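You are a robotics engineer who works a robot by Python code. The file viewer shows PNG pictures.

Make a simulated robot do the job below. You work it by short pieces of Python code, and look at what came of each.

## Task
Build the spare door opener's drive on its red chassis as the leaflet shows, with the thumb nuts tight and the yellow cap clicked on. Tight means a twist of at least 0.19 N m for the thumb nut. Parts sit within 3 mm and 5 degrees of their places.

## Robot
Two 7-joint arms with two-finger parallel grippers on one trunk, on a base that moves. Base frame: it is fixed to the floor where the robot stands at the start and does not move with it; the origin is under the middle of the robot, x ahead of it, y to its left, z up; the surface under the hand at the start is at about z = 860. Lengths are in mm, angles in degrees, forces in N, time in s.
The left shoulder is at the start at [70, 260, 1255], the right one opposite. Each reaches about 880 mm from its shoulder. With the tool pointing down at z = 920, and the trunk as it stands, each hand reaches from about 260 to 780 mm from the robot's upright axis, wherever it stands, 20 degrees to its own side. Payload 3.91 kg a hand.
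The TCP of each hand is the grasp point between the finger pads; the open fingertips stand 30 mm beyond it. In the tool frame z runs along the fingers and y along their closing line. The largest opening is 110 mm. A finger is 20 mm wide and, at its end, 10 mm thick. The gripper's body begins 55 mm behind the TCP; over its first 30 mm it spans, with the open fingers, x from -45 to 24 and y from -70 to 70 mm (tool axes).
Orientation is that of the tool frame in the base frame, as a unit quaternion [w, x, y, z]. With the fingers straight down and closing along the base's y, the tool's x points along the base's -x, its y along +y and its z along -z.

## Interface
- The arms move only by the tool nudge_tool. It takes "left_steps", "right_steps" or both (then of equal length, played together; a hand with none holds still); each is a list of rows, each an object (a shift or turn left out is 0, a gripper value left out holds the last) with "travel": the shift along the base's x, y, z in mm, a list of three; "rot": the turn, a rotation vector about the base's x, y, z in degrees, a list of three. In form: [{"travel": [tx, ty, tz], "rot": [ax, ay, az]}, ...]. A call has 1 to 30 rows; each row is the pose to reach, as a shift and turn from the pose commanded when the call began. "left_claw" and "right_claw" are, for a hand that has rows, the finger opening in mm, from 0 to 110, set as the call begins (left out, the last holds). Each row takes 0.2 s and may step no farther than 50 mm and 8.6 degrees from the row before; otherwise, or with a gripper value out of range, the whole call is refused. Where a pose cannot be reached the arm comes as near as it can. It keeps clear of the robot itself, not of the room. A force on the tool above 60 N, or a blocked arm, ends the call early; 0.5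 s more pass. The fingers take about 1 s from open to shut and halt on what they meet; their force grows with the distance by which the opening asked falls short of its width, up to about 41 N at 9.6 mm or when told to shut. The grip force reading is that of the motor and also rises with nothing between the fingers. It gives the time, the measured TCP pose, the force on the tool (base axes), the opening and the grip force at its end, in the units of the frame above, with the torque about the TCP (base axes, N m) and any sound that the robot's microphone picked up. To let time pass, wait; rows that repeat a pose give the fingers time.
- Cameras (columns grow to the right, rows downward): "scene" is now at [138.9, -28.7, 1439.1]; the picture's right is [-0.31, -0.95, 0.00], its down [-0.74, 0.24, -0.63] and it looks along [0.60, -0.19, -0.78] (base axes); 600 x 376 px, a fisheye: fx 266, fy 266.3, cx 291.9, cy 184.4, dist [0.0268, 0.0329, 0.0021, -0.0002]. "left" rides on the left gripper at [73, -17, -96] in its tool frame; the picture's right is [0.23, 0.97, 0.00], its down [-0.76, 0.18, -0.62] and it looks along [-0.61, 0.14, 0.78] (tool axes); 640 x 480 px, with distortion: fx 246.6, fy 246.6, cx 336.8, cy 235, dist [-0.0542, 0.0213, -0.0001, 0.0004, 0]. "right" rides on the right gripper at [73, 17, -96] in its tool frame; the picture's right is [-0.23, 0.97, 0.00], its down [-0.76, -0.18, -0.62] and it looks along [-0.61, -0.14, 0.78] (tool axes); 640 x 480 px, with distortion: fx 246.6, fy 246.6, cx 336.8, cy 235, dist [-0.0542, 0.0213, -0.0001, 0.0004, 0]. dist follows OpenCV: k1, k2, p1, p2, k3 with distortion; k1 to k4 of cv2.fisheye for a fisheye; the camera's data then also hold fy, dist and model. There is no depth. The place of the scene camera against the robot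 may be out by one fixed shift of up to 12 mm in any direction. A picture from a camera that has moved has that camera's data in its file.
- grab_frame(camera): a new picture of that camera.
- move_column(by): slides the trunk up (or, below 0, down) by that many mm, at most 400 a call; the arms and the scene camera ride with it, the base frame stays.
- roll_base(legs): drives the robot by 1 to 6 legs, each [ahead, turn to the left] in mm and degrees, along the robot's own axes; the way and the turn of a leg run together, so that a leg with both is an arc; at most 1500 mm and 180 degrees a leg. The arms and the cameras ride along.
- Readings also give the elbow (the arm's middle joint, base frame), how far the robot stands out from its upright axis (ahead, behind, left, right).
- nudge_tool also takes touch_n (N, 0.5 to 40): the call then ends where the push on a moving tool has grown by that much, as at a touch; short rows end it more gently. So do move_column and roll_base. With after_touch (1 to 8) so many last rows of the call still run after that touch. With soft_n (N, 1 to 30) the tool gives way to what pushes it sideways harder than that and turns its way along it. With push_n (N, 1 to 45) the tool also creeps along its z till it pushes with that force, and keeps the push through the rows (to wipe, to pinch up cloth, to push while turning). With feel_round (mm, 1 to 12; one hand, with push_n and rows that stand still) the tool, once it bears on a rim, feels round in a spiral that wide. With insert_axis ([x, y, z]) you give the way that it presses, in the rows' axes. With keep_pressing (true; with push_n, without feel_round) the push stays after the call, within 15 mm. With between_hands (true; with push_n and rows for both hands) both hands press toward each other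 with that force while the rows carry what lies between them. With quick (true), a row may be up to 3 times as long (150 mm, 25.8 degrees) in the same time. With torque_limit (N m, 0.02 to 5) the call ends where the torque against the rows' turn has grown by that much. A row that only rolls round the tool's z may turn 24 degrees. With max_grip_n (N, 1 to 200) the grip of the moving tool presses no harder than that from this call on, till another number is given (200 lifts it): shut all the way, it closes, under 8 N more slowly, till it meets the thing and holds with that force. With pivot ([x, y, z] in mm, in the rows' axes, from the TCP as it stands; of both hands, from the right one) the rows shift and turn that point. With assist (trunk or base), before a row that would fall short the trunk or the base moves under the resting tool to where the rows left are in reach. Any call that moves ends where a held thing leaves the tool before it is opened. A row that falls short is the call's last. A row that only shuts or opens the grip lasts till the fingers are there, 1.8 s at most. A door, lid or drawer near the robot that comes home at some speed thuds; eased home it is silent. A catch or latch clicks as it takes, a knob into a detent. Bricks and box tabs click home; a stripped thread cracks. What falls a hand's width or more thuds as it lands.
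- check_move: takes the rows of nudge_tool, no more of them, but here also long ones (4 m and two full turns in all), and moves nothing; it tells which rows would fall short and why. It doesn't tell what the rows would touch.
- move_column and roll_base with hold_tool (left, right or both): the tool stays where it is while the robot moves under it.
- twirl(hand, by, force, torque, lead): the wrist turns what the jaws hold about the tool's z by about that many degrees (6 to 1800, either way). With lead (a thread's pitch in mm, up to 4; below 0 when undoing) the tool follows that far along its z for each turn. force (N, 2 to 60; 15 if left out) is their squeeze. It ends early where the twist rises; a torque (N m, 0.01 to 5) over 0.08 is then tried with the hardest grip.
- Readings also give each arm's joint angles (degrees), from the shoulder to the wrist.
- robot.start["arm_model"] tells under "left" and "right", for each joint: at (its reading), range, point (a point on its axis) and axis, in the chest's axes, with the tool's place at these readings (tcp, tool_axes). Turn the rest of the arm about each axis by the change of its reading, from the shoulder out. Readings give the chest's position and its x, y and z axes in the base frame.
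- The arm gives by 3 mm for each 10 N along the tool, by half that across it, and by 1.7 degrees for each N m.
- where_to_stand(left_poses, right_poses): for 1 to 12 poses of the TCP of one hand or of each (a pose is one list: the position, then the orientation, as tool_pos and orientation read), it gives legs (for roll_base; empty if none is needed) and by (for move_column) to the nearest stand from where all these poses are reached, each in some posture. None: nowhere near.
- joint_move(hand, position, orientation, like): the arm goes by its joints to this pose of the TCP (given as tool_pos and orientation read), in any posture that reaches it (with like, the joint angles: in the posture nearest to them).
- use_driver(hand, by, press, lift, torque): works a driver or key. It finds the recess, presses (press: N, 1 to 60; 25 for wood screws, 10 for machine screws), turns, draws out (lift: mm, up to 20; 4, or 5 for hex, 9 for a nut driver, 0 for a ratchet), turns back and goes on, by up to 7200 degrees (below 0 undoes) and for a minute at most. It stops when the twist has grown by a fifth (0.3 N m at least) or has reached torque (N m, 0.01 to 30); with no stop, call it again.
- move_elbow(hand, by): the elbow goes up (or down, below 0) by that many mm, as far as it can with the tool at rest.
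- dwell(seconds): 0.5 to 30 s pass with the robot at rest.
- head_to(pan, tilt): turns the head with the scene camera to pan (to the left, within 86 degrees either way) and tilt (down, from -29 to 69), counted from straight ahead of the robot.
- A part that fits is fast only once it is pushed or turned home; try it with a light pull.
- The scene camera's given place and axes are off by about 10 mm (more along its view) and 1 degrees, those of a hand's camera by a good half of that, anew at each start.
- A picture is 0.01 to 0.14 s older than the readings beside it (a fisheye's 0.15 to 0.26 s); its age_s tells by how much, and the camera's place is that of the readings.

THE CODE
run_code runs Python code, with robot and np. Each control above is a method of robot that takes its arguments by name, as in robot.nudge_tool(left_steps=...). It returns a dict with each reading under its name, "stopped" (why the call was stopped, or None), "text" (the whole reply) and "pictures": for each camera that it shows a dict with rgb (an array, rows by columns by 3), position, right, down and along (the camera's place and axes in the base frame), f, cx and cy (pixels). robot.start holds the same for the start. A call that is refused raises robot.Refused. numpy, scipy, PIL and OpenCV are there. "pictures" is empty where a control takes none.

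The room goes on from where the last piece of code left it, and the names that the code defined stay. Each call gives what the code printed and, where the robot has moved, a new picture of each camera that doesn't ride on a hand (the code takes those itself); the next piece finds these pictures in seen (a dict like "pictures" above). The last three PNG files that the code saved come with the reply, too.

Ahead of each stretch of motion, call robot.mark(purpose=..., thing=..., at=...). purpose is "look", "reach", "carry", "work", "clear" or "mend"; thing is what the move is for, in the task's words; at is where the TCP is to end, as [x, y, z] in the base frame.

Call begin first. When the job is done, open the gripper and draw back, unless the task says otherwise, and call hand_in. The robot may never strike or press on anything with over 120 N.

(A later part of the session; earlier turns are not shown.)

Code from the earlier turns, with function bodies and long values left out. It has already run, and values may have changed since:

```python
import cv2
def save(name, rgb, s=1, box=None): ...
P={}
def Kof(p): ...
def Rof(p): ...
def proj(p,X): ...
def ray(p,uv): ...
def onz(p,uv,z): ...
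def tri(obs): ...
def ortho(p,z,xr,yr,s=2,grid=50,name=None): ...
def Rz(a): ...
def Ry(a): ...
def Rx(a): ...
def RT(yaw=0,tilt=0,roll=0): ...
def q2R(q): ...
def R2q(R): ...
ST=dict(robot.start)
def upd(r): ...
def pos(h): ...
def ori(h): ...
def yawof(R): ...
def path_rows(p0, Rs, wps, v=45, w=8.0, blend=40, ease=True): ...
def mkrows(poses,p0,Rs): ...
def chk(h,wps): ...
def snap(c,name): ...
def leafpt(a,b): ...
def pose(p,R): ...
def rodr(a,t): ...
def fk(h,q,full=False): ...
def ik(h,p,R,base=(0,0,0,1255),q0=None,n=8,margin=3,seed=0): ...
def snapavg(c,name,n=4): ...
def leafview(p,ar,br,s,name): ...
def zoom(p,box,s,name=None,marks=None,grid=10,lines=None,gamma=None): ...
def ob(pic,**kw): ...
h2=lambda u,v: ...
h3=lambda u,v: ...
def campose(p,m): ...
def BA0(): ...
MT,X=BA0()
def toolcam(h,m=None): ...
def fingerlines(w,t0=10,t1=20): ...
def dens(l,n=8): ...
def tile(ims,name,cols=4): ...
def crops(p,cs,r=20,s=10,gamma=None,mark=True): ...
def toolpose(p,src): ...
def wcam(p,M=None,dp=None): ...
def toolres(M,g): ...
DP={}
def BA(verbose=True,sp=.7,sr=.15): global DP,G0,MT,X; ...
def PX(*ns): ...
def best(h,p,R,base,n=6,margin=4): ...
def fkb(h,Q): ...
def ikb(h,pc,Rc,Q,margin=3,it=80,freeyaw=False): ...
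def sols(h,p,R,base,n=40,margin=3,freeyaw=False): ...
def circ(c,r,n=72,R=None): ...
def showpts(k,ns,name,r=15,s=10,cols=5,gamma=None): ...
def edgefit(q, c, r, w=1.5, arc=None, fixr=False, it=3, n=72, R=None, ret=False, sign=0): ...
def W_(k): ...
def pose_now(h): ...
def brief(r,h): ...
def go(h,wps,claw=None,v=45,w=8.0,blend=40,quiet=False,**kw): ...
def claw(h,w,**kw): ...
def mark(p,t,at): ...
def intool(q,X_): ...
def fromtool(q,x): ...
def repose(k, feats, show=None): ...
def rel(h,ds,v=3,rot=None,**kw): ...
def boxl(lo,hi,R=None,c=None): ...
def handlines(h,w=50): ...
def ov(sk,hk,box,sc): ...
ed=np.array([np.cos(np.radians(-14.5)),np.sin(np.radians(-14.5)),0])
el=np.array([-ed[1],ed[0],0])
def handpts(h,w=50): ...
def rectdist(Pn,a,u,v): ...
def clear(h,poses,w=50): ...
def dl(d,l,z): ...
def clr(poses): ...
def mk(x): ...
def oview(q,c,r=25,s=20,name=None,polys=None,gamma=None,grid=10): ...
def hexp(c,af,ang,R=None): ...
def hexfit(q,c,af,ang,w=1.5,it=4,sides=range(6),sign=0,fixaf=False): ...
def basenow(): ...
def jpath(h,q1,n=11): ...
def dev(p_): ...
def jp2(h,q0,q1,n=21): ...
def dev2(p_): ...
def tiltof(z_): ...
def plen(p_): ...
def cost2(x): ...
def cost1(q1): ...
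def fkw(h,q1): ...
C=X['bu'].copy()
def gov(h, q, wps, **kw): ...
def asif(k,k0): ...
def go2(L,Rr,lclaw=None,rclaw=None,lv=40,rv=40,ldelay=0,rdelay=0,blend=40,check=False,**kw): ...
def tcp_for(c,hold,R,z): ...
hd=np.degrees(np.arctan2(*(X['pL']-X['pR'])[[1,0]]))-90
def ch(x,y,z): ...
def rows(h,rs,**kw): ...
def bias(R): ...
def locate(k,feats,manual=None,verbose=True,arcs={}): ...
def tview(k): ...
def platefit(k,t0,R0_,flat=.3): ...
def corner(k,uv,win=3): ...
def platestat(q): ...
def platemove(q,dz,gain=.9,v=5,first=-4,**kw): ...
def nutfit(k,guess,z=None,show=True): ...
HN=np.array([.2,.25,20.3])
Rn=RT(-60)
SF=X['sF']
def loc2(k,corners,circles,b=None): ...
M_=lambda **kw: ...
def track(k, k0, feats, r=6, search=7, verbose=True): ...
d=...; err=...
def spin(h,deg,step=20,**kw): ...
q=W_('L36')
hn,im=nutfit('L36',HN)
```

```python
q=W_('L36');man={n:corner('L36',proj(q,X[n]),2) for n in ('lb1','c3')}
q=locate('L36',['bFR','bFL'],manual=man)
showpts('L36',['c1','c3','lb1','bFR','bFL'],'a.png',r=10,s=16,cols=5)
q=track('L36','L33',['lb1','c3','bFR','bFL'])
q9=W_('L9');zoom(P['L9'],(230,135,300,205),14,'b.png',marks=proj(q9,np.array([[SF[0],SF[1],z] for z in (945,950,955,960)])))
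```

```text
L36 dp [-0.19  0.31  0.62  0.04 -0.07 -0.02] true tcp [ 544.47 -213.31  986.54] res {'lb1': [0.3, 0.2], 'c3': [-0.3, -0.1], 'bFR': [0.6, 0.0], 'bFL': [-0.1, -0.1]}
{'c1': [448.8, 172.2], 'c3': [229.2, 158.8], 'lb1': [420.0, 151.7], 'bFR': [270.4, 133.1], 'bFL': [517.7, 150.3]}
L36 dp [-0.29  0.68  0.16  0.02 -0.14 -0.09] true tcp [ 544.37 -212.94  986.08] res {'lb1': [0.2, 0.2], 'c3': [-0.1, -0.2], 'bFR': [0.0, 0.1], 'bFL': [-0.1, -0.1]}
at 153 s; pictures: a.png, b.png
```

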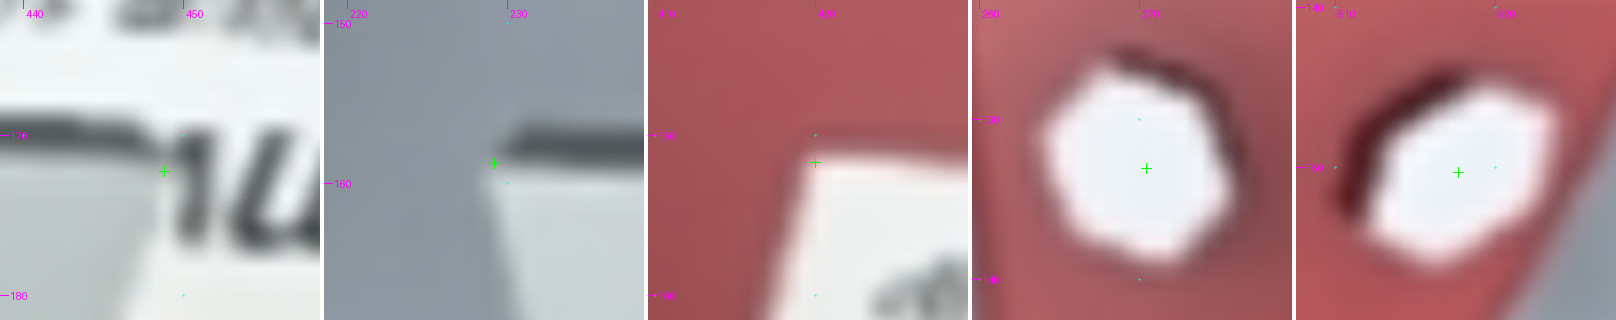

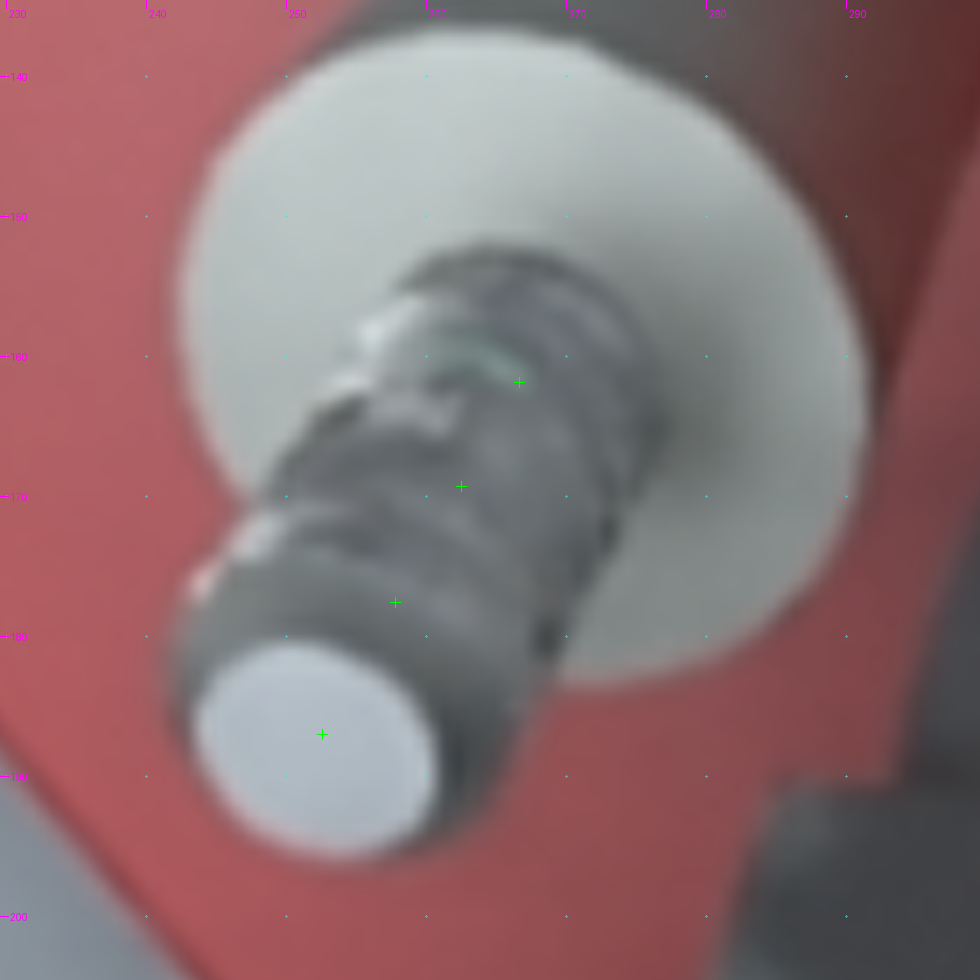

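```python
mark('work','thumb nut',tcp_for(SF,HN,Rn,982))
r=upd(robot.twirl(hand='left',by=1440,force=15,torque=.3,lead=1));print(r['text']);brief(r,'left')
snapavg('left','L37');q=W_('L37');DP['L37']=np.r_[bias(q['T'][1]),0,0,0];q=W_('L37')
zoom(q,(0,0,640,330),2.5,'a.png',grid=20,marks=proj(q,np.array(list(X.values()))))
hn,im=nutfit('L37',HN);im.save('b.png')
```

```text
time_s: 211.2
left_tool_pos: [542.5, -213.4, 981.1]
left_orientation: [0.002, 0.742, -0.671, 0.001]
left_contact_force: [-0.7, 0.0, 0.8]
left_mean force: [-0.03, 0.56, 0.28]
left_wrist_torque: [0.01, 0.01, 0.03]
left_grip_width: 37.7
left_grip_force: 0.1
left_joint angles: [86.3, -1.8, -100.1, 105.9, -81.2, -6.5, -42.0]
left_elbow: [685.1, -30.4, 1284.2]
right_tool_pos: [306.0, -827.3, 944.2]
right_orientation: [-0.001, 0.041, 0.999, 0.0]
right_contact_force: [-0.5, -0.1, 0.1]
right_mean force: [0.16, -0.29, -0.35]
right_wrist_torque: [-0.03, -0.01, 0.01]
right_grip_width: 56.4
right_grip_force: 0.1
right_joint angles: [95.3, 68.8, -126.2, 69.2, -61.2, 12.4, 73.0]
right_elbow: [144.5, -681.3, 1312.5]
trunk travel left (down, up): [-827.0, 113.0]
robot x, y, heading: [188.4, -40.7, -25.0]
stands out: [512.0, 284.0, 323.0, 726.0]
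chest position: [186.8, -40.4, 1316.1]
chest axes: [[0.9081, -0.4188, -0.0001], [0.4188, 0.9081, 0.0004], [0.0, -0.0004, 1.0]]
head pan, tilt: [-17.9, 51.0]
fingers rolled: 1138.0
strokes: 9
stopped: the twist at the wrist rose to the torque asked for
left t 211.2 pos [ 544.3 -214.2  981. ] yaw 95.7 z [0.001, -0.005] F [-0.7, 0.0, 0.8] T [0.01, 0.01, 0.03] w 37.7 gf 0.1 J [86, -2, -100, 106, -81, -6, -42] stop the twist at the wrist rose to the torque asked for
    left_mean force : [-0.03, 0.56, 0.28]
    right_mean force : [0.16, -0.29, -0.35]
    fingers rolled : 1138.0
    strokes : 9
L37 hole (array([-2.62,  0.02, 20.3 ]), 3.62, 0.06) rim (array([-0.17, -0.51, 20.3 ]), 10.98, 0.11)
at 211 s; pictures: scene, a.png, b.png
```

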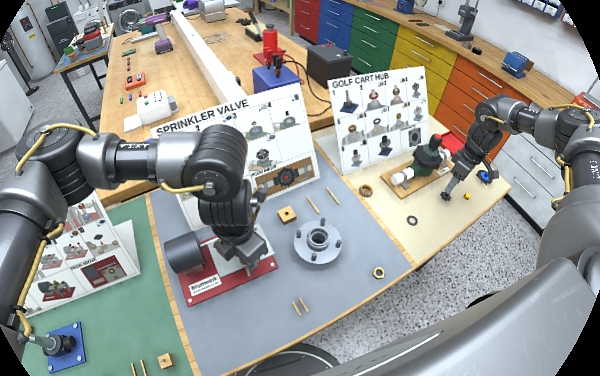

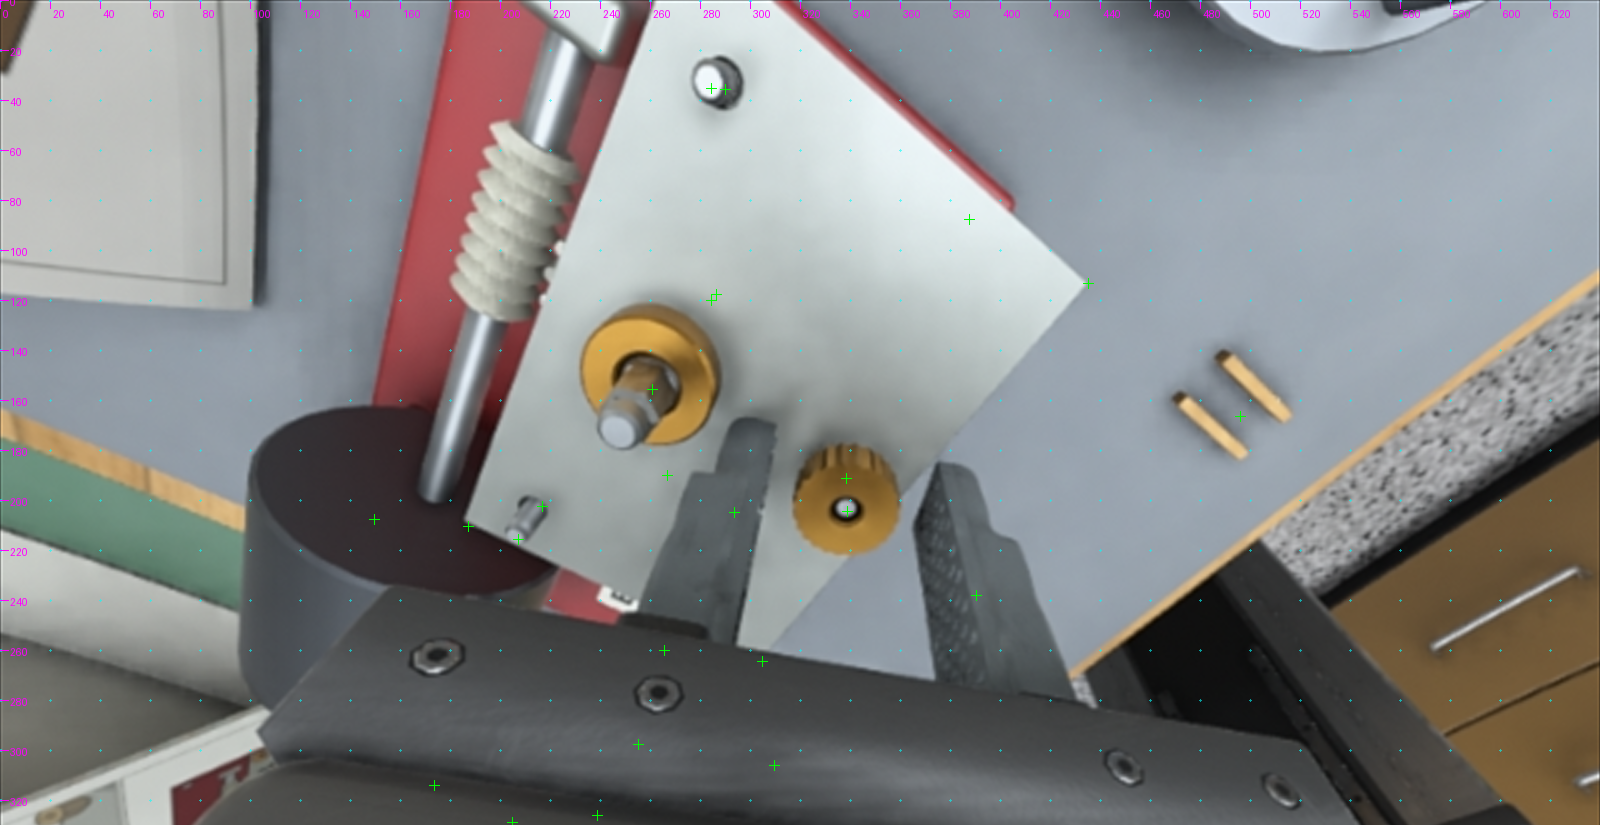

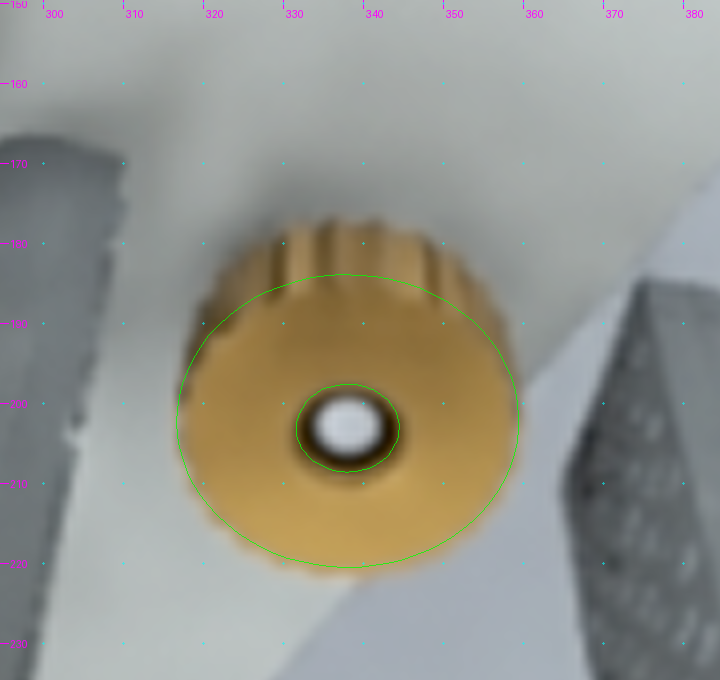

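```python
N2=X['n2'].copy();N3=X['n3'].copy();t,R=pose_now('left')
for yw in (150,180,-120):
    print(yw);chk('left',[([t[0],t[1],1015],None),([570,0,1010],RT(yw if yw>0 else 190)),([560,200,950],RT(yw)),([N2[0],N2[1],925],None),([N2[0],N2[1],890],None)])
print('spindle',tri([(W_('left0'),h2(793,444)),(W_('scene0'),h3(311,508))]))
print('blackcap',tri([(W_('scene0'),h3(250,530)),(W_('S3'),(7,333))]))
chk('right',[([X['cap'][0],X['cap'][1],890],RT(-10))])
tile([oview(W_('left0'),N3,130,3,grid=50),oview(W_('scene0'),N3,130,3,grid=50)],'a.png',2)
print(N3@ed,N3@el)
```

```text
150
left hand would fall short: row 3, 4, 5 (row 3: joint 3, 4 at its end (1 is at the shoulder); short by 186.0 mm and 0.0 degrees; another posture of the arm reaches the last pose; with assist the robot looks for a place from which the rows are in reach)
180
left hand would fall short: row 3, 4, 5 (row 3: joint 3, 4 at its end (1 is at the shoulder); short by 187.0 mm and 0.0 degrees; another posture of the arm reaches the last pose; with assist the robot looks for a place from which the rows are in reach)
-120
left hand would fall short: row 3, 4, 5 (row 3: joint 3, 4 at its end (1 is at the shoulder); short by 187.0 mm and 45.0 degrees; another posture of the arm reaches the last pose; with assist the robot looks for a place from which the rows are in reach)
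spindle (array([690.65, 312.65, 990.78]), [array([-0.6,  0.1]), array([-0.3,  0.2])])
blackcap (array([818.14, 473.08, 879.29]), [array([0.7, 0.3]), array([-1. ,  0.1])])
every row is in reach
664.7043150669688 588.1693664616197
at 211 s; pictures: scene, a.png
```

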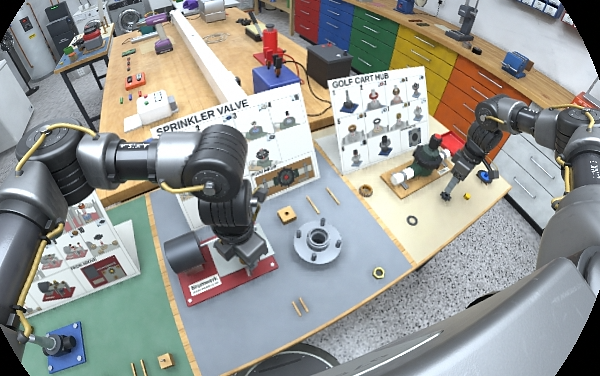

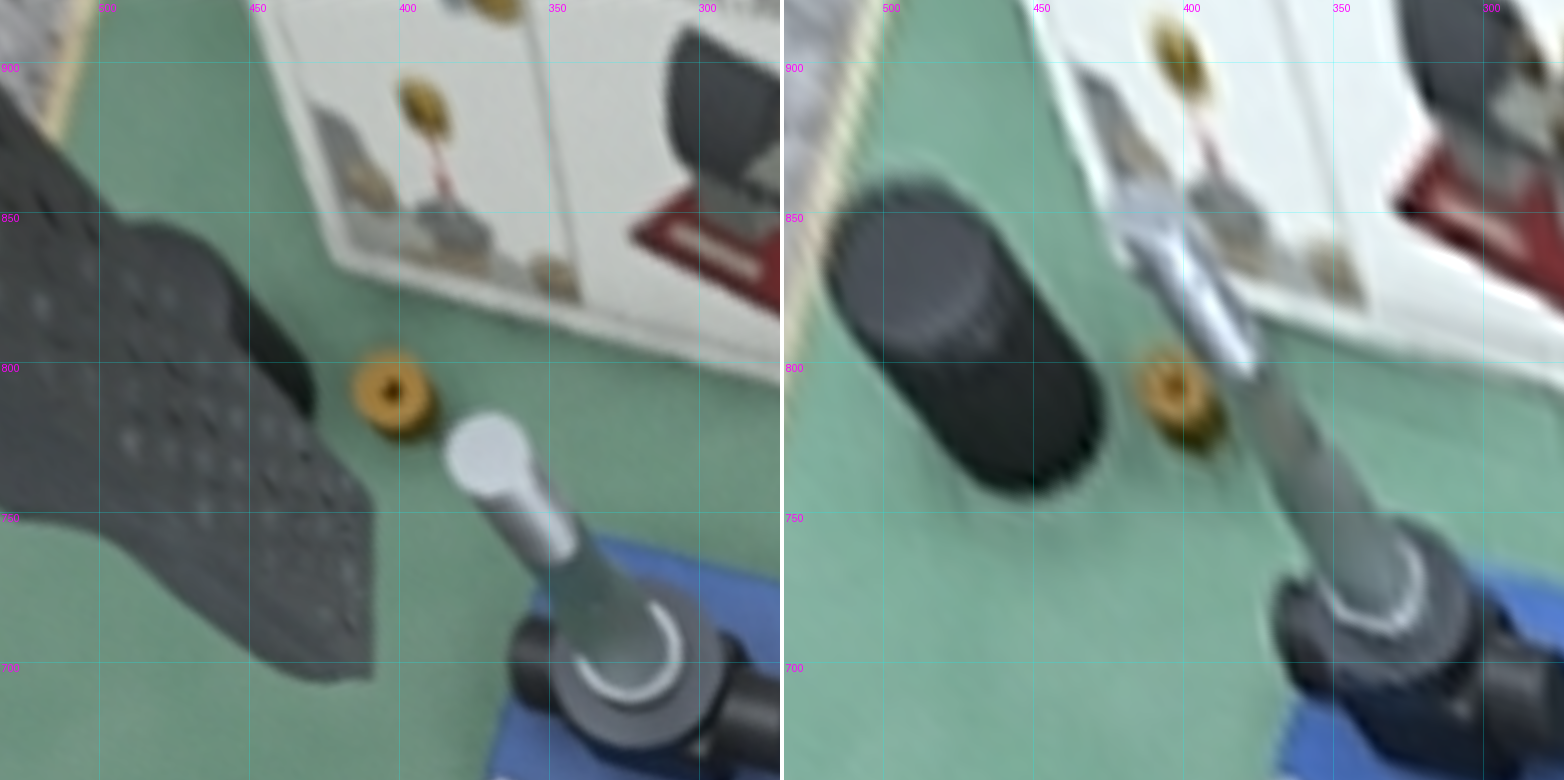

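```python
b=basenow()
def mainsol(h,p_,R_,zc,seed):
    Q,E,_=ikb(h,Rz(-b[2]).apply(np.array(p_,float)-[b[0],b[1],zc]),(Rz(-b[2])*R_).as_matrix(),np.array([seed],float),1,60,True);return round(E[0],1),Q[0].round().astype(int).tolist()
for zc in (1316,1360,1400,1425):
    print(zc)
    for p_ in ([N2[0],N2[1],890],[N2[0],N2[1],925],[575,150,940],[590,50,980]): print('  ',np.round(p_),mainsol('left',p_,RT(-60),zc,[70,70,-122,130,-55,-35,100]))
    print('   n3',mainsol('left',[791,403,890],RT(-100),zc,[85,78,-125,80,-50,5,20]))
    print('   cap',mainsol('right',[X['cap'][0],X['cap'][1],890],RT(-10),zc,ST['right_joint angles']),'spr',mainsol('right',[305,-827,890],RT(-10),zc,ST['right_joint angles']))
    print('   sR',mainsol('left',[592,-279,985],RT(-60),zc,[96,-4,-111,100,-68,0,160]))
```

```text
1316
   [539. 235. 890.] (np.float64(0.0), [71, 75, -122, 140, -56, -41, 109])
   [539. 235. 925.] (np.float64(9.7), [96, 73, -146, 143, -52, -35, 110])
   [575 150 940] (np.float64(3.4), [100, 48, -146, 143, -50, -31, 135])
   [590  50 980] (np.float64(0.0), [96, 35, -121, 142, -69, -18, 157])
   n3 (np.float64(0.0), [87, 78, -124, 81, -53, 5, 20])
   cap (np.float64(0.0), [80, 64, -129, 44, -49, 29, 67]) spr (np.float64(0.0), [86, 66, -126, 64, -53, 14, 79])
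   sR (np.float64(0.0), [95, -9, -112, 86, -67, 7, 150])
1360
   [539. 235. 890.] (np.float64(0.0), [63, 72, -123, 132, -44, -42, 99])
   [539. 235. 925.] (np.float64(0.0), [69, 74, -122, 138, -53, -41, 107])
   [575 150 940] (np.float64(0.0), [77, 56, -120, 138, -65, -35, 131])
   [590  50 980] (np.float64(0.0), [85, 37, -116, 137, -72, -24, 152])
   n3 (np.float64(0.0), [80, 74, -126, 77, -44, 7, 22])
   cap (np.float64(0.0), [70, 59, -129, 36, -42, 34, 71]) spr (np.float64(0.0), [78, 62, -126, 59, -46, 17, 81])
   sR (np.float64(0.0), [90, -10, -115, 82, -65, 4, 148])
1400
   [539. 235. 890.] (np.float64(0.0), [57, 69, -123, 126, -35, -42, 93])
   [539. 235. 925.] (np.float64(0.0), [62, 72, -123, 132, -43, -42, 99])
   [575 150 940] (np.float64(0.0), [71, 55, -120, 131, -59, -38, 123])
   [590  50 980] (np.float64(0.0), [79, 37, -117, 131, -69, -28, 145])
   n3 (np.float64(0.0), [73, 69, -128, 71, -36, 9, 24])
   cap (np.float64(0.0), [60, 53, -130, 23, -33, 43, 77]) spr (np.float64(0.0), [71, 58, -126, 52, -40, 20, 82])
   sR (np.float64(0.0), [86, -11, -118, 78, -62, 2, 145])
1425
   [539. 235. 890.] (np.float64(0.0), [54, 66, -123, 121, -30, -42, 90])
   [539. 235. 925.] (np.float64(0.0), [59, 70, -123, 127, -37, -42, 94])
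   [575 150 940] (np.float64(0.0), [67, 54, -121, 127, -54, -39, 118])
   [590  50 980] (np.float64(0.0), [76, 37, -117, 127, -67, -31, 141])
   n3 (np.float64(0.0), [68, 66, -128, 67, -32, 11, 25])
   cap (np.float64(0.0), [51, 48, -139, 11, -16, 53, 93]) spr (np.float64(0.0), [66, 55, -126, 46, -37, 23, 83])
   sR (np.float64(0.0), [83, -12, -120, 75, -61, 1, 143])
at 211 s; pictures: none, as the robot has not moved
```

```python
t,R=pose_now('left');mark('clear','thumb nut',t+[0,0,60])
r=upd(robot.move_column(by=60));brief(r,'left')
Rn=RT(-130);b_=bias(Rn)
wp=[([590,40,990],RT(175)),([570,160,938],RT(-145)),([N2[0]-b_[0],N2[1]-b_[1],922],Rn)]
p0,Rs_=pose_now('left');rr=robot.check_move(left_steps=mkrows(path_rows(p0,Rs_,wp+[([N2[0],N2[1],890],None)],36,8,35),p0,Rs_));print(rr['text']);assert 'every row is in reach' in rr
mark('reach','thumb nut',[N2[0],N2[1],890])
go('left',wp,claw=46,v=36,blend=35)
snapavg('left','L38');q=W_('L38');n_=edgefit(q,N2-b_,3.7,w=2.5,sign=1);print(n_,intool(q,n_[0]),edgefit(q,n_[0],12.2,w=1,sign=-1))
zoom(q,(280,120,400,230),8,'b.png',lines=[proj(q,circ(n_[0],3.7)),proj(q,circ(n_[0],12.3))])
```

```text
left t 212.5 pos [ 542.2 -213.5 1040.1] yaw 95.8 z [0.001, -0.003] F [-0.5, -0.6, 0.1] T [0.05, 0.01, 0.01] w 37.7 gf 0.2 J [86, -2, -100, 106, -81, -6, -42] stop None
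every row is in reach
left t 217.0 pos [537.8 231.9 922. ] yaw -130.0 z [-0.001, 0.003] F [0.6, -0.2, -0.6] T [-0.03, 0.01, -0.01] w 46.8 gf 0.0 J [66, 73, -123, 136, -49, -42, 33] stop None
(array([535.77, 233.23, 870.25]), 3.88, 0.03) [-0.41 -2.25 51.78] (array([535.79, 233.19, 870.25]), 12.34, 0.1)
at 217 s; pictures: scene, b.png
```

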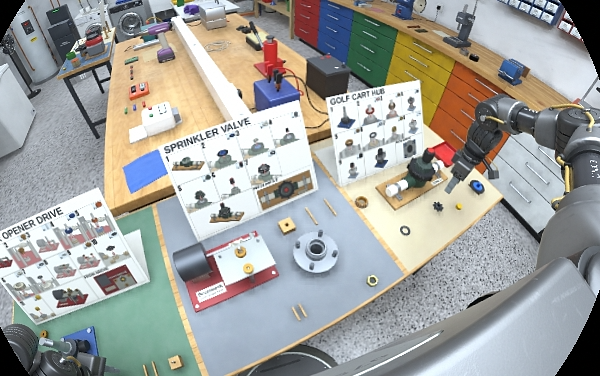

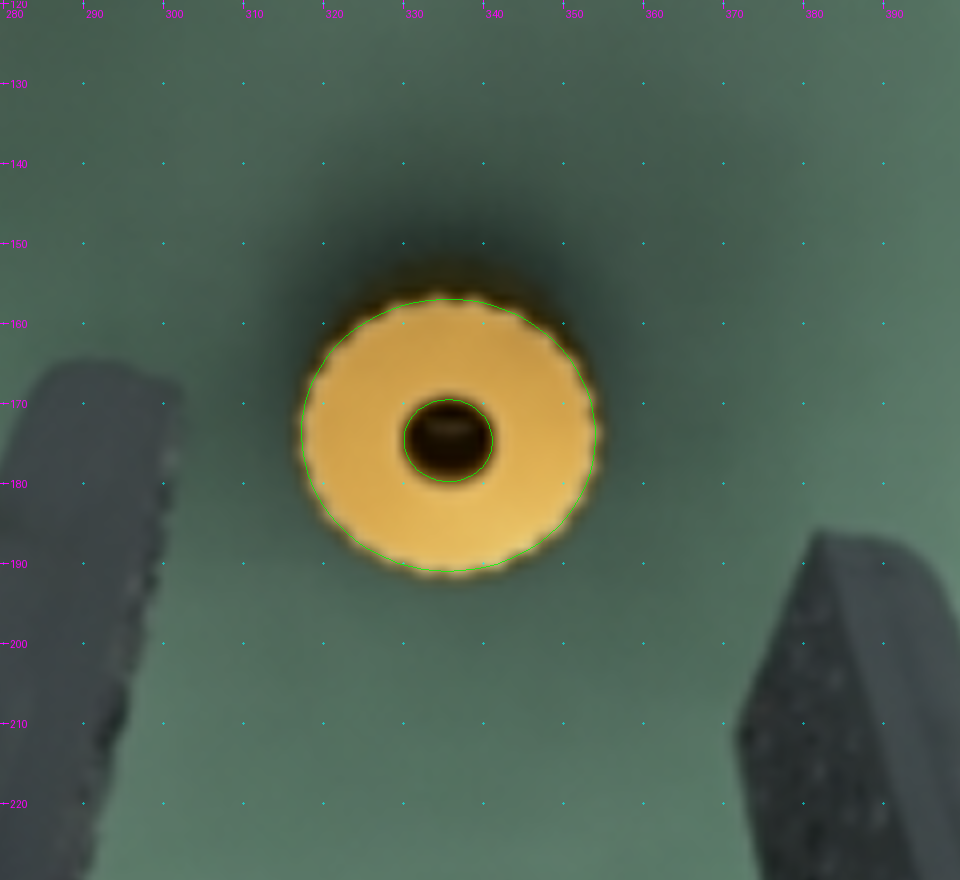

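```python
t,R=pose_now('left');tg=np.r_[(t+.9*(n_[0]-t))[:2],890.7]
go('left',[(tg+[0,0,18],Rn),(tg,Rn)],v=12)
snapavg('left','L39');hn,im1=nutfit('L39',[0.2,0,20.5])
if abs(hn[0])<1.5 and abs(hn[1])<2.2:
    claw('left',0,max_grip_n=16)
    snapavg('left','L40');hn,im2=nutfit('L40',hn);tile([im1,im2],'a.png',2)
else: im1.save('a.png')
```

```text
left t 218.2 pos [536.7 233.  892.4] yaw -129.5 z [0.004, -0.002] F [0.2, -0.4, -0.8] T [0.02, 0.01, -0.01] w 46.8 gf 0.0 J [60, 71, -123, 130, -40, -44, 27] stop None
L39 hole (array([ 0.28, -0.75, 20.5 ]), 3.93, 0.04) rim (array([ 0.3 , -0.77, 20.5 ]), 12.29, 0.11)
left t 219.9 pos [536.5 233.2 892. ] yaw -129.5 z [0.004, -0.002] F [-0.5, -0.3, -0.4] T [-0.01, 0.03, 0.03] w 23.7 gf 15.4 J [60, 71, -123, 130, -40, -44, 27] stop None
    left_mean force : [-0.08, -0.02, -0.15]
    right_mean force : [0.05, 0.08, 0.02]
L40 hole (array([ 0.19,  0.16, 20.5 ]), 3.96, 0.03) rim (array([ 0.2,  0.2, 20.5]), 12.35, 0.09)
at 220 s; pictures: scene, a.png
```

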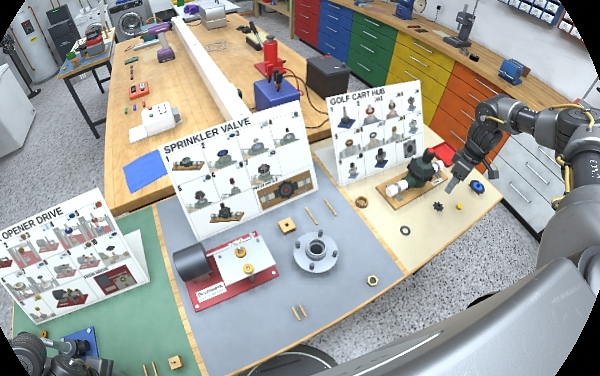

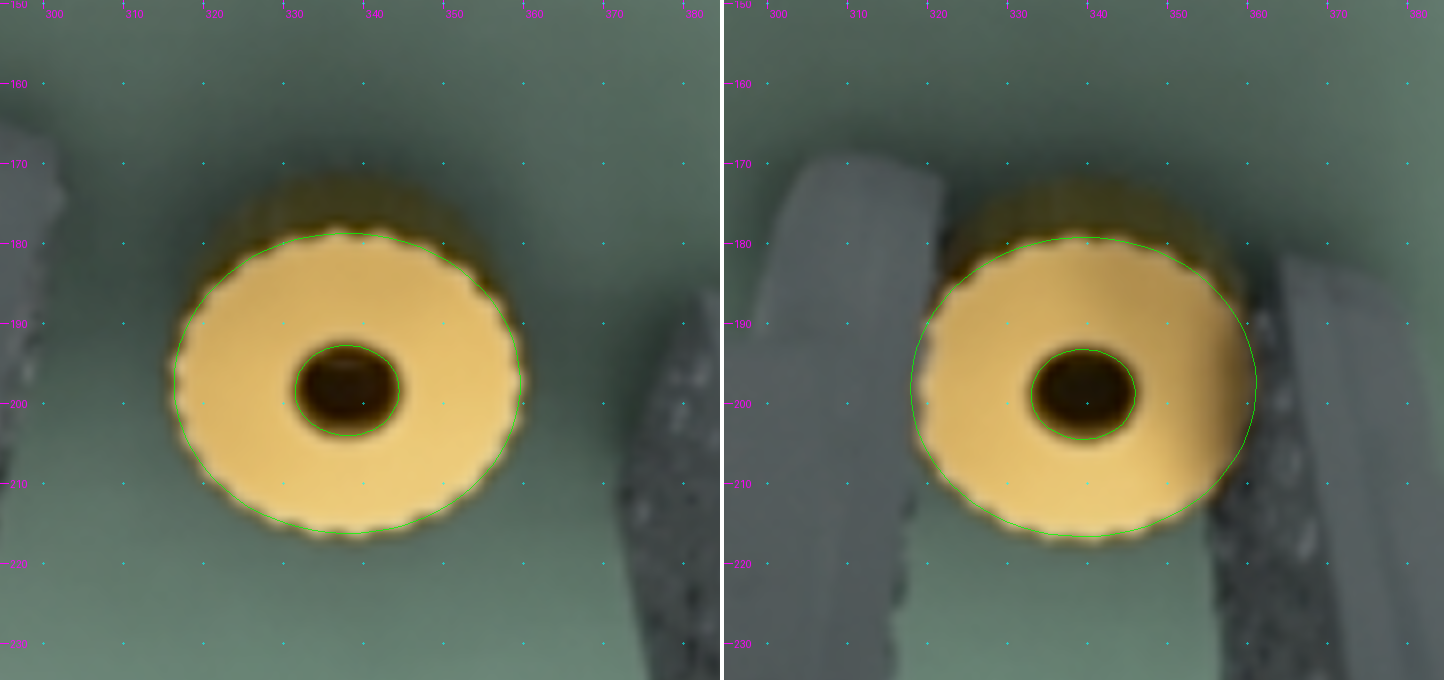

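```python
def gochk(h,wp,v=36,w=8,blend=30,**kw):
    p0,Rs_=pose_now(h);ps=path_rows(p0,Rs_,wp,v,w,blend)
    if len(ps)>30: ps=ps[::2]+[ps[-1]]
    rr=robot.check_move(**{h+'_steps':mkrows(ps,p0,Rs_)});assert 'every row is in reach' in rr,rr['text']
    return go(h,wp,v=v,w=w,blend=blend,**kw)
HN=np.array([.2,.2,20.5]);SR=X['sR'];Rn=RT(-46);t,R=pose_now('left');b_=np.array([0.3,1.0,0])
mark('carry','thumb nut',tcp_for(SR,HN,Rn,987))
gochk('left',[(t+[0,0,25],None),([572,155,940],RT(-112)),([588,40,992],RT(-90)),([590,-170,1030],RT(-58)),(tcp_for(SR,HN,Rn,1030)-b_,Rn),(tcp_for(SR,HN,Rn,999)-b_,Rn)],blend=22)
snapavg('left','L41');DP['L41']=np.r_[b_,0,0,0];q=W_('L41')
zoom(q,(140,0,560,290),3.6,'a.png',grid=20,marks=proj(q,np.array([X[n] for n in ('c1','c2','c3','c4','sL','sF','bBR','bFR','lb1','lb2','pb')])))
```

```text
left t 224.0 pos [ 592.3 -280.   997.8] yaw -46.4 z [-0.001, -0.003] F [0.2, -0.6, -0.2] T [0.01, 0.01, 0.02] w 23.7 gf 15.2 J [87, -9, -110, 81, -70, 0, 159] stop None
at 224 s; pictures: scene, a.png
```

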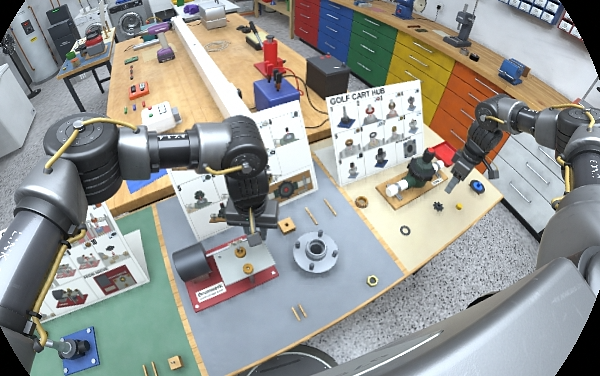

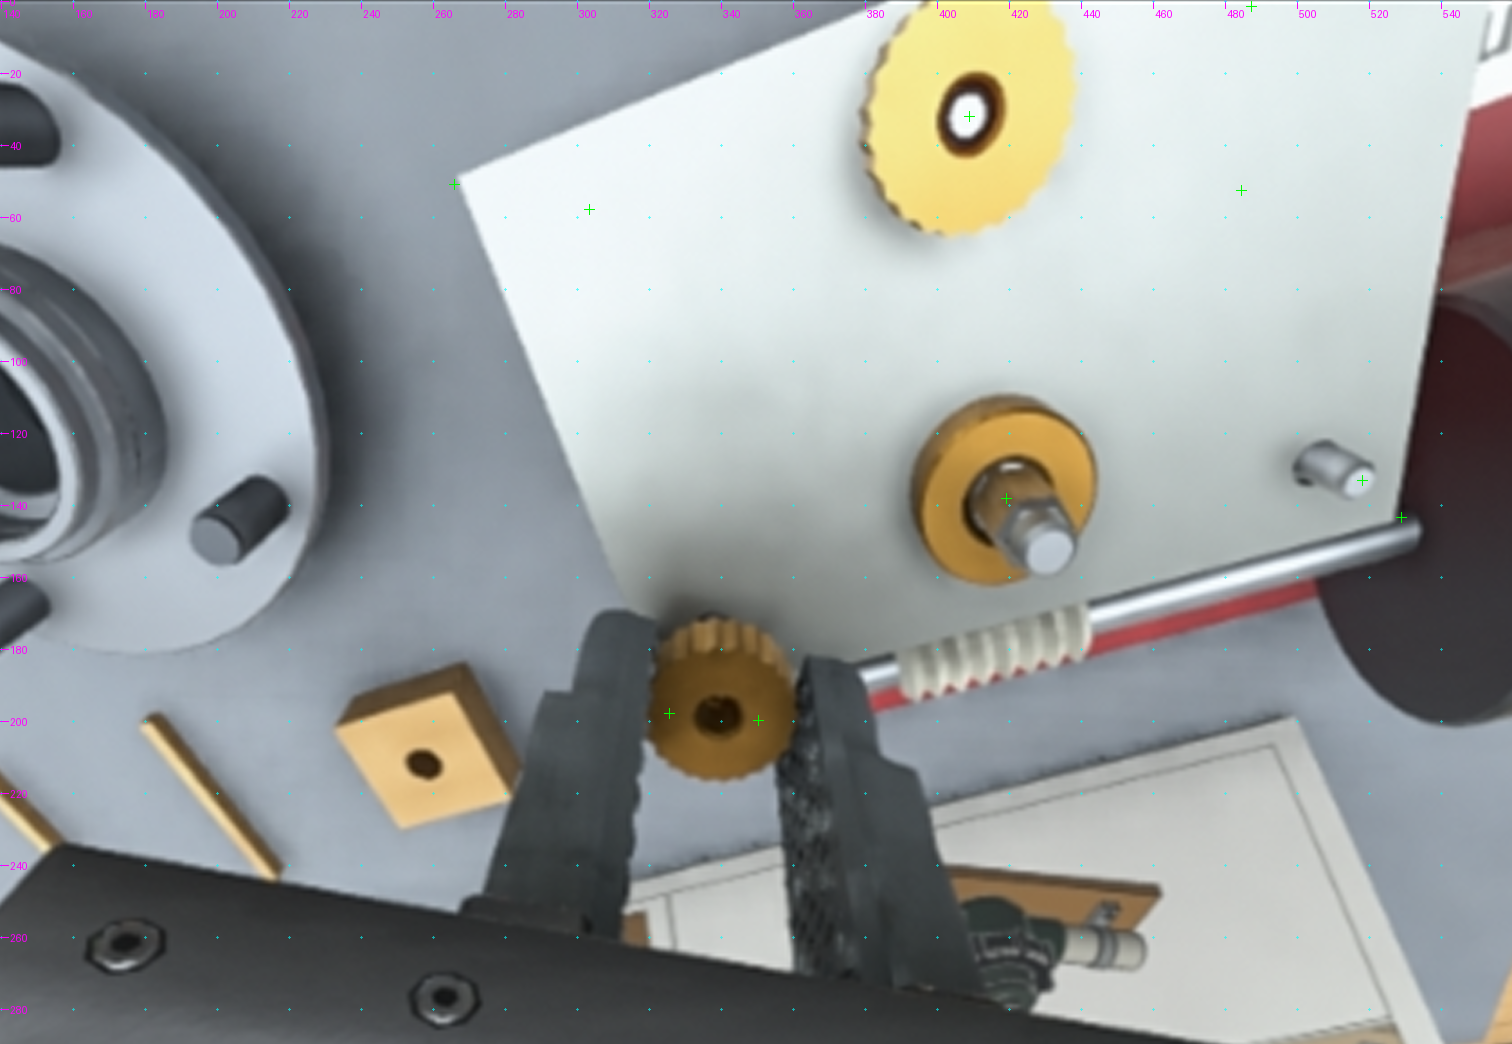

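```python
X['blk']=X['shB']-[0,0,3];X['tip']=np.array([C[0],C[1],979.8])
q=locate('L41',['sF','sL'],manual=M_(sF=(408.5,31.8),sL=(517,133.2),blk=(257.3,211.7),tip=(431.3,152.5)))
err=tcp_for(SR,HN,Rn,0)[:2]-q['T'][0][:2];print(err)
X['c3']=onz(q,corner('L41',(266.5,48.7)),948.6);print(Rz(-hd).apply(X['c3']-C))
assert np.linalg.norm(err)<1.8
d=np.r_[err*.7,0];t,R=pose_now('left')
r=go('left',[(t+d+[0,0,-2.5],Rn),(t+d+[0,0,-15],Rn)],v=2.2,touch_n=4)
snapavg('left','L42');q=track('L42','L41',['sF','sL','c3','blk','tip']);err=tcp_for(SR,HN,Rn,0)[:2]-q['T'][0][:2];print(err)
hn,im=nutfit('L42',HN);im.save('a.png')
```

```text
L41 dp [ 0.51  1.19  0.59 -0.1  -0.04  0.15] true tcp [ 592.81 -278.83  998.38] res {'sF': [0.2, 0.1], 'sL': [0.1, -0.3], 'blk': [-0.1, 0.4], 'tip': [-1.2, -0.0]}
[-1.16 -0.35]
[-63.81 -64.97  62.01]
left t 226.0 pos [ 590.  -278.8  987. ] yaw -45.7 z [0.003, -0.002] F [1.9, -0.1, -0.2] T [-0.03, -0.11, 0.04] w 23.7 gf 15.1 J [85, -9, -110, 80, -70, -1, 159] stop stopped in row 8 (left hand): the force on the tool changed by as much as was asked; the commanded pose now lies on the row's line, as far along as the tool got
    stopped in row 8 (left hand) : the force on the tool changed by as much as was asked; the commanded pose now lies on the row's line, as far along as the tool got
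L42 dp [ 1.4  -0.2   0.31 -0.09 -0.02 -0.03] true tcp [ 591.37 -279.01  987.28] res {'sF': [0.0, 0.1], 'sL': [0.1, -0.0], 'c3': [0.1, 0.0], 'blk': [-0.2, 0.1], 'tip': [-0.1, -0.1]}
[ 0.28 -0.17]
L42 hole (array([ 0.15, -0.05, 20.5 ]), 3.87, 0.17) rim (array([-1.64, -0.13, 20.5 ]), 11.92, 0.13)
at 226 s; pictures: scene, a.png
```

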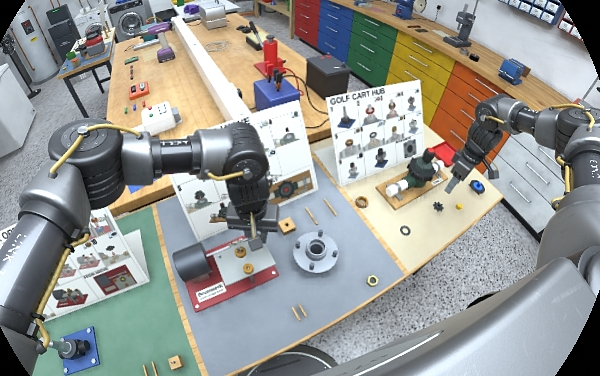

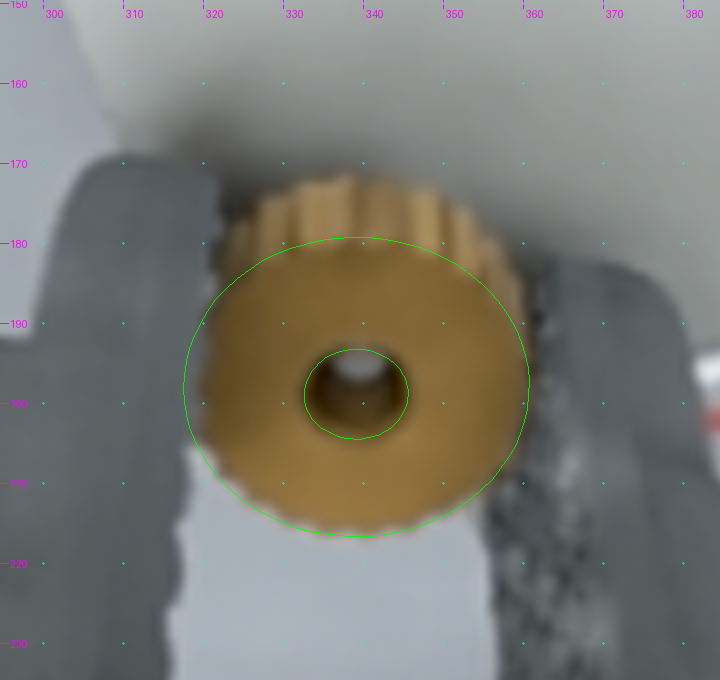

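```python
def nuttop(q,S,zg):
    c=edgefit(q,[S[0],S[1],zg],3.9,w=1.3,sign=1)[0];uv=proj(q,c);zs=np.arange(955,972,.05)
    e_=np.linalg.norm(proj(q,np.c_[np.tile(S[:2],(len(zs),1)),zs])-uv,axis=1);return zs[e_.argmin()],e_.min()
def fwd(deg,d=(0,0,0),close=True,step=20,push=3,lim=.15):
    n=int(np.ceil(deg/step));an=np.linspace(0,-deg,n+1)[0 if close else 1:]
    kw=dict(left_claw=0,max_grip_n=16) if close else {}
    return rows('left',[{'travel':[float(x) for x in d],'rot':[0,0,float(a)]} for a in an],push_n=push,torque_limit=lim,**kw)
def back(deg,step=23):
    n=int(np.ceil(deg/step));an=np.linspace(0,deg,n+1)
    return rows('left',[{'rot':[0,0,float(a)]} for a in an],left_claw=31)
mark('work','thumb nut',tcp_for(SR,HN,Rn,982))
r=fwd(320,(.3,0,0),close=False,push=4)
assert not r['stopped']
r=back(320)
snapavg('left','L43');FE=['sF','sL','c3','blk','tip'];q=track('L43','L41',FE);err=tcp_for(SR,HN,Rn,0)[:2]-q['T'][0][:2]
print(err,nuttop(W_('L42'),SR,966.5),nuttop(q,SR,965.5))
hn,im=nutfit('L43',HN);im.save('a.png')
```

```text
left t 229.7 pos [ 590.5 -279.7  987. ] yaw -6.2 z [0.002, 0.003] F [4.2, 1.9, 3.4] T [0.09, -0.16, 0.01] w 23.7 gf 14.5 J [106, -24, -148, 87, -26, 17, -138] stop None
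left t 234.3 pos [ 589.  -280.6  985.5] yaw -45.7 z [0.002, 0.005] F [0.2, 0.3, -0.4] T [0.01, 0.03, 0.03] w 30.6 gf 0.0 J [82, -9, -106, 78, -74, -4, 157] stop None
L43 dp [ 1.15  0.83  0.13 -0.09 -0.02 -0.03] true tcp [ 590.13 -279.75  985.67] res {'sF': [0.1, -0.0], 'sL': [0.1, -0.0], 'c3': [0.1, 0.1], 'blk': [-0.2, 0.1], 'tip': [-0.1, -0.1]}
[1.52 0.58] (np.float64(966.3499999999897), np.float64(0.4791753380725946)) (np.float64(965.1999999999907), np.float64(0.14023017753695904))
L43 hole (array([-0.5 ,  1.54, 20.5 ]), 3.95, 0.11) rim (array([ 1.06,  0.78, 20.5 ]), 12.1, 0.08)
at 234 s; pictures: scene, a.png
```

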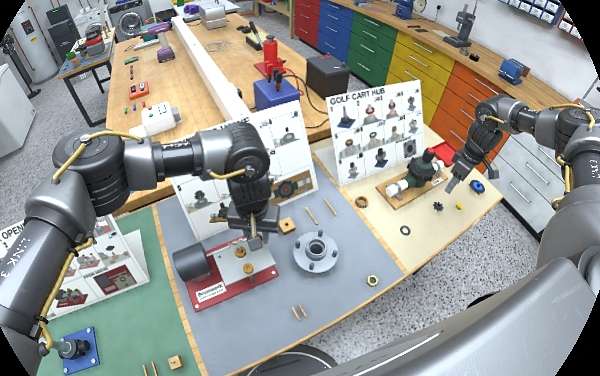

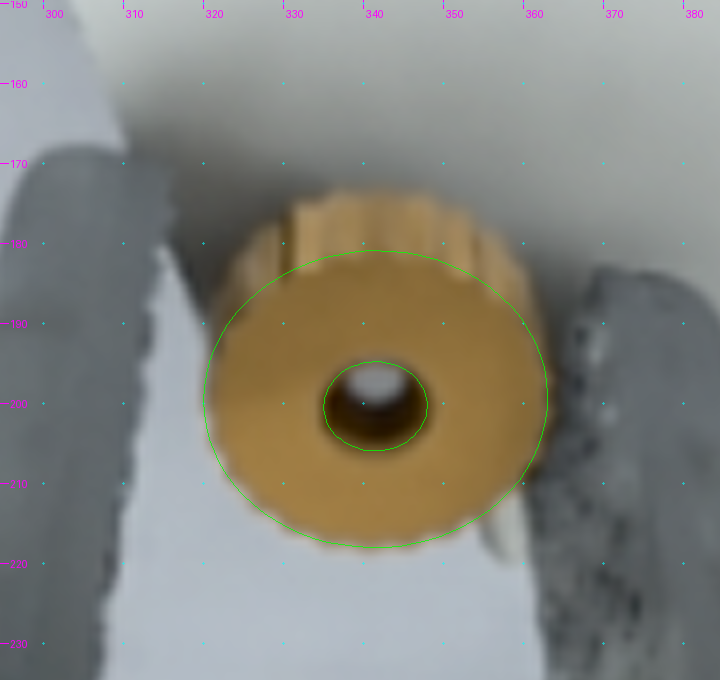

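```python
def rundown(S,ref,FE,q,ztop,tag,nmax=5,deg=290):
    for i in range(nmax):
        err=tcp_for(S,HN,Rn,0)[:2]-q['T'][0][:2];assert np.linalg.norm(err)<2.6
        dz=np.clip(ztop+20.8-q['T'][0][2],-1,1.5)
        r=fwd(deg,np.r_[err*.7,dz],step=20 if ztop>962.6 else 14)
        if r['stopped'] or abs(r['left_wrist_torque'][2])>.1: return r
        r=back(deg)
        if r['stopped']: return r
        k='%s_%d'%(tag,i);snapavg('left',k);q=track(k,ref,FE,verbose=False);ztop=nuttop(q,S,ztop-1)[0];print('   nut top',round(ztop,1),'tcp',q['T'][0])
    return r
r=rundown(SR,'L41',FE,q,965.2,'LR',nmax=5)
snapavg('left','L44');hn,im=nutfit('L44',HN);im.save('a.png')
```

```text
left t 238.0 pos [ 591.9 -278.3  984.9] yaw 24.0 z [0.003, 0.004] F [1.3, 1.4, 2.7] T [0.08, -0.01, 0.03] w 24.3 gf 13.3 J [105, -24, -148, 87, -26, 17, -108] stop None
left t 241.5 pos [ 589.8 -279.9  983.5] yaw -45.8 z [0.004, 0.005] F [0.3, -0.4, -0.8] T [0.0, 0.03, -0.02] w 30.3 gf 0.1 J [83, -9, -106, 78, -74, -4, 156] stop None
   nut top 963.5 tcp [ 591.29 -279.93  983.87]
left t 246.2 pos [ 590.5 -278.6  984.3] yaw 23.9 z [-0.005, 0.006] F [-1.4, 1.5, 2.3] T [-0.06, -0.02, 0.05] w 23.8 gf 14.8 J [105, -24, -148, 87, -26, 17, -108] stop None
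left t 250.0 pos [ 591.9 -279.6  982.4] yaw -45.7 z [0.002, 0.004] F [0.2, 0.7, 0.1] T [0.02, 0.03, -0.02] w 30.7 gf 0.1 J [82, -9, -106, 78, -74, -4, 156] stop None
   nut top 962.7 tcp [ 591.9  -278.72  982.39]
left t 253.7 pos [ 590.7 -277.6  981.9] yaw 23.8 z [-0.002, 0.007] F [-0.9, 3.1, 2.2] T [-0.02, 0.01, 0.02] w 24.2 gf 14.7 J [105, -24, -148, 86, -26, 17, -108] stop None
left t 257.4 pos [ 589.4 -280.7  980.6] yaw -45.8 z [-0.003, 0.005] F [-0.3, 0.4, 3.7] T [0.02, -0.02, 0.01] w 30.3 gf 0.1 J [82, -9, -106, 78, -74, -4, 156] stop None
   nut top 962.0 tcp [ 591.14 -279.37  981.38]
left t 264.0 pos [ 589.9 -277.4  981.3] yaw 37.4 z [-0.001, 0.007] F [0.4, 0.9, -0.2] T [0.08, 0.02, -0.06] w 23.8 gf 13.6 J [104, -23, -147, 86, -28, 17, -96] stop stopped in row 22 (left hand): the torque grew by the amount asked; the commanded pose is now the measured one
    stopped in row 22 (left hand) : the torque grew by the amount asked; the commanded pose is now the measured one
L44 hole (array([-0.73,  0.4 , 20.5 ]), 4.02, 0.06) rim (array([-1.03,  0.66, 20.5 ]), 12.63, 0.08)
at 264 s; pictures: scene, a.png
```

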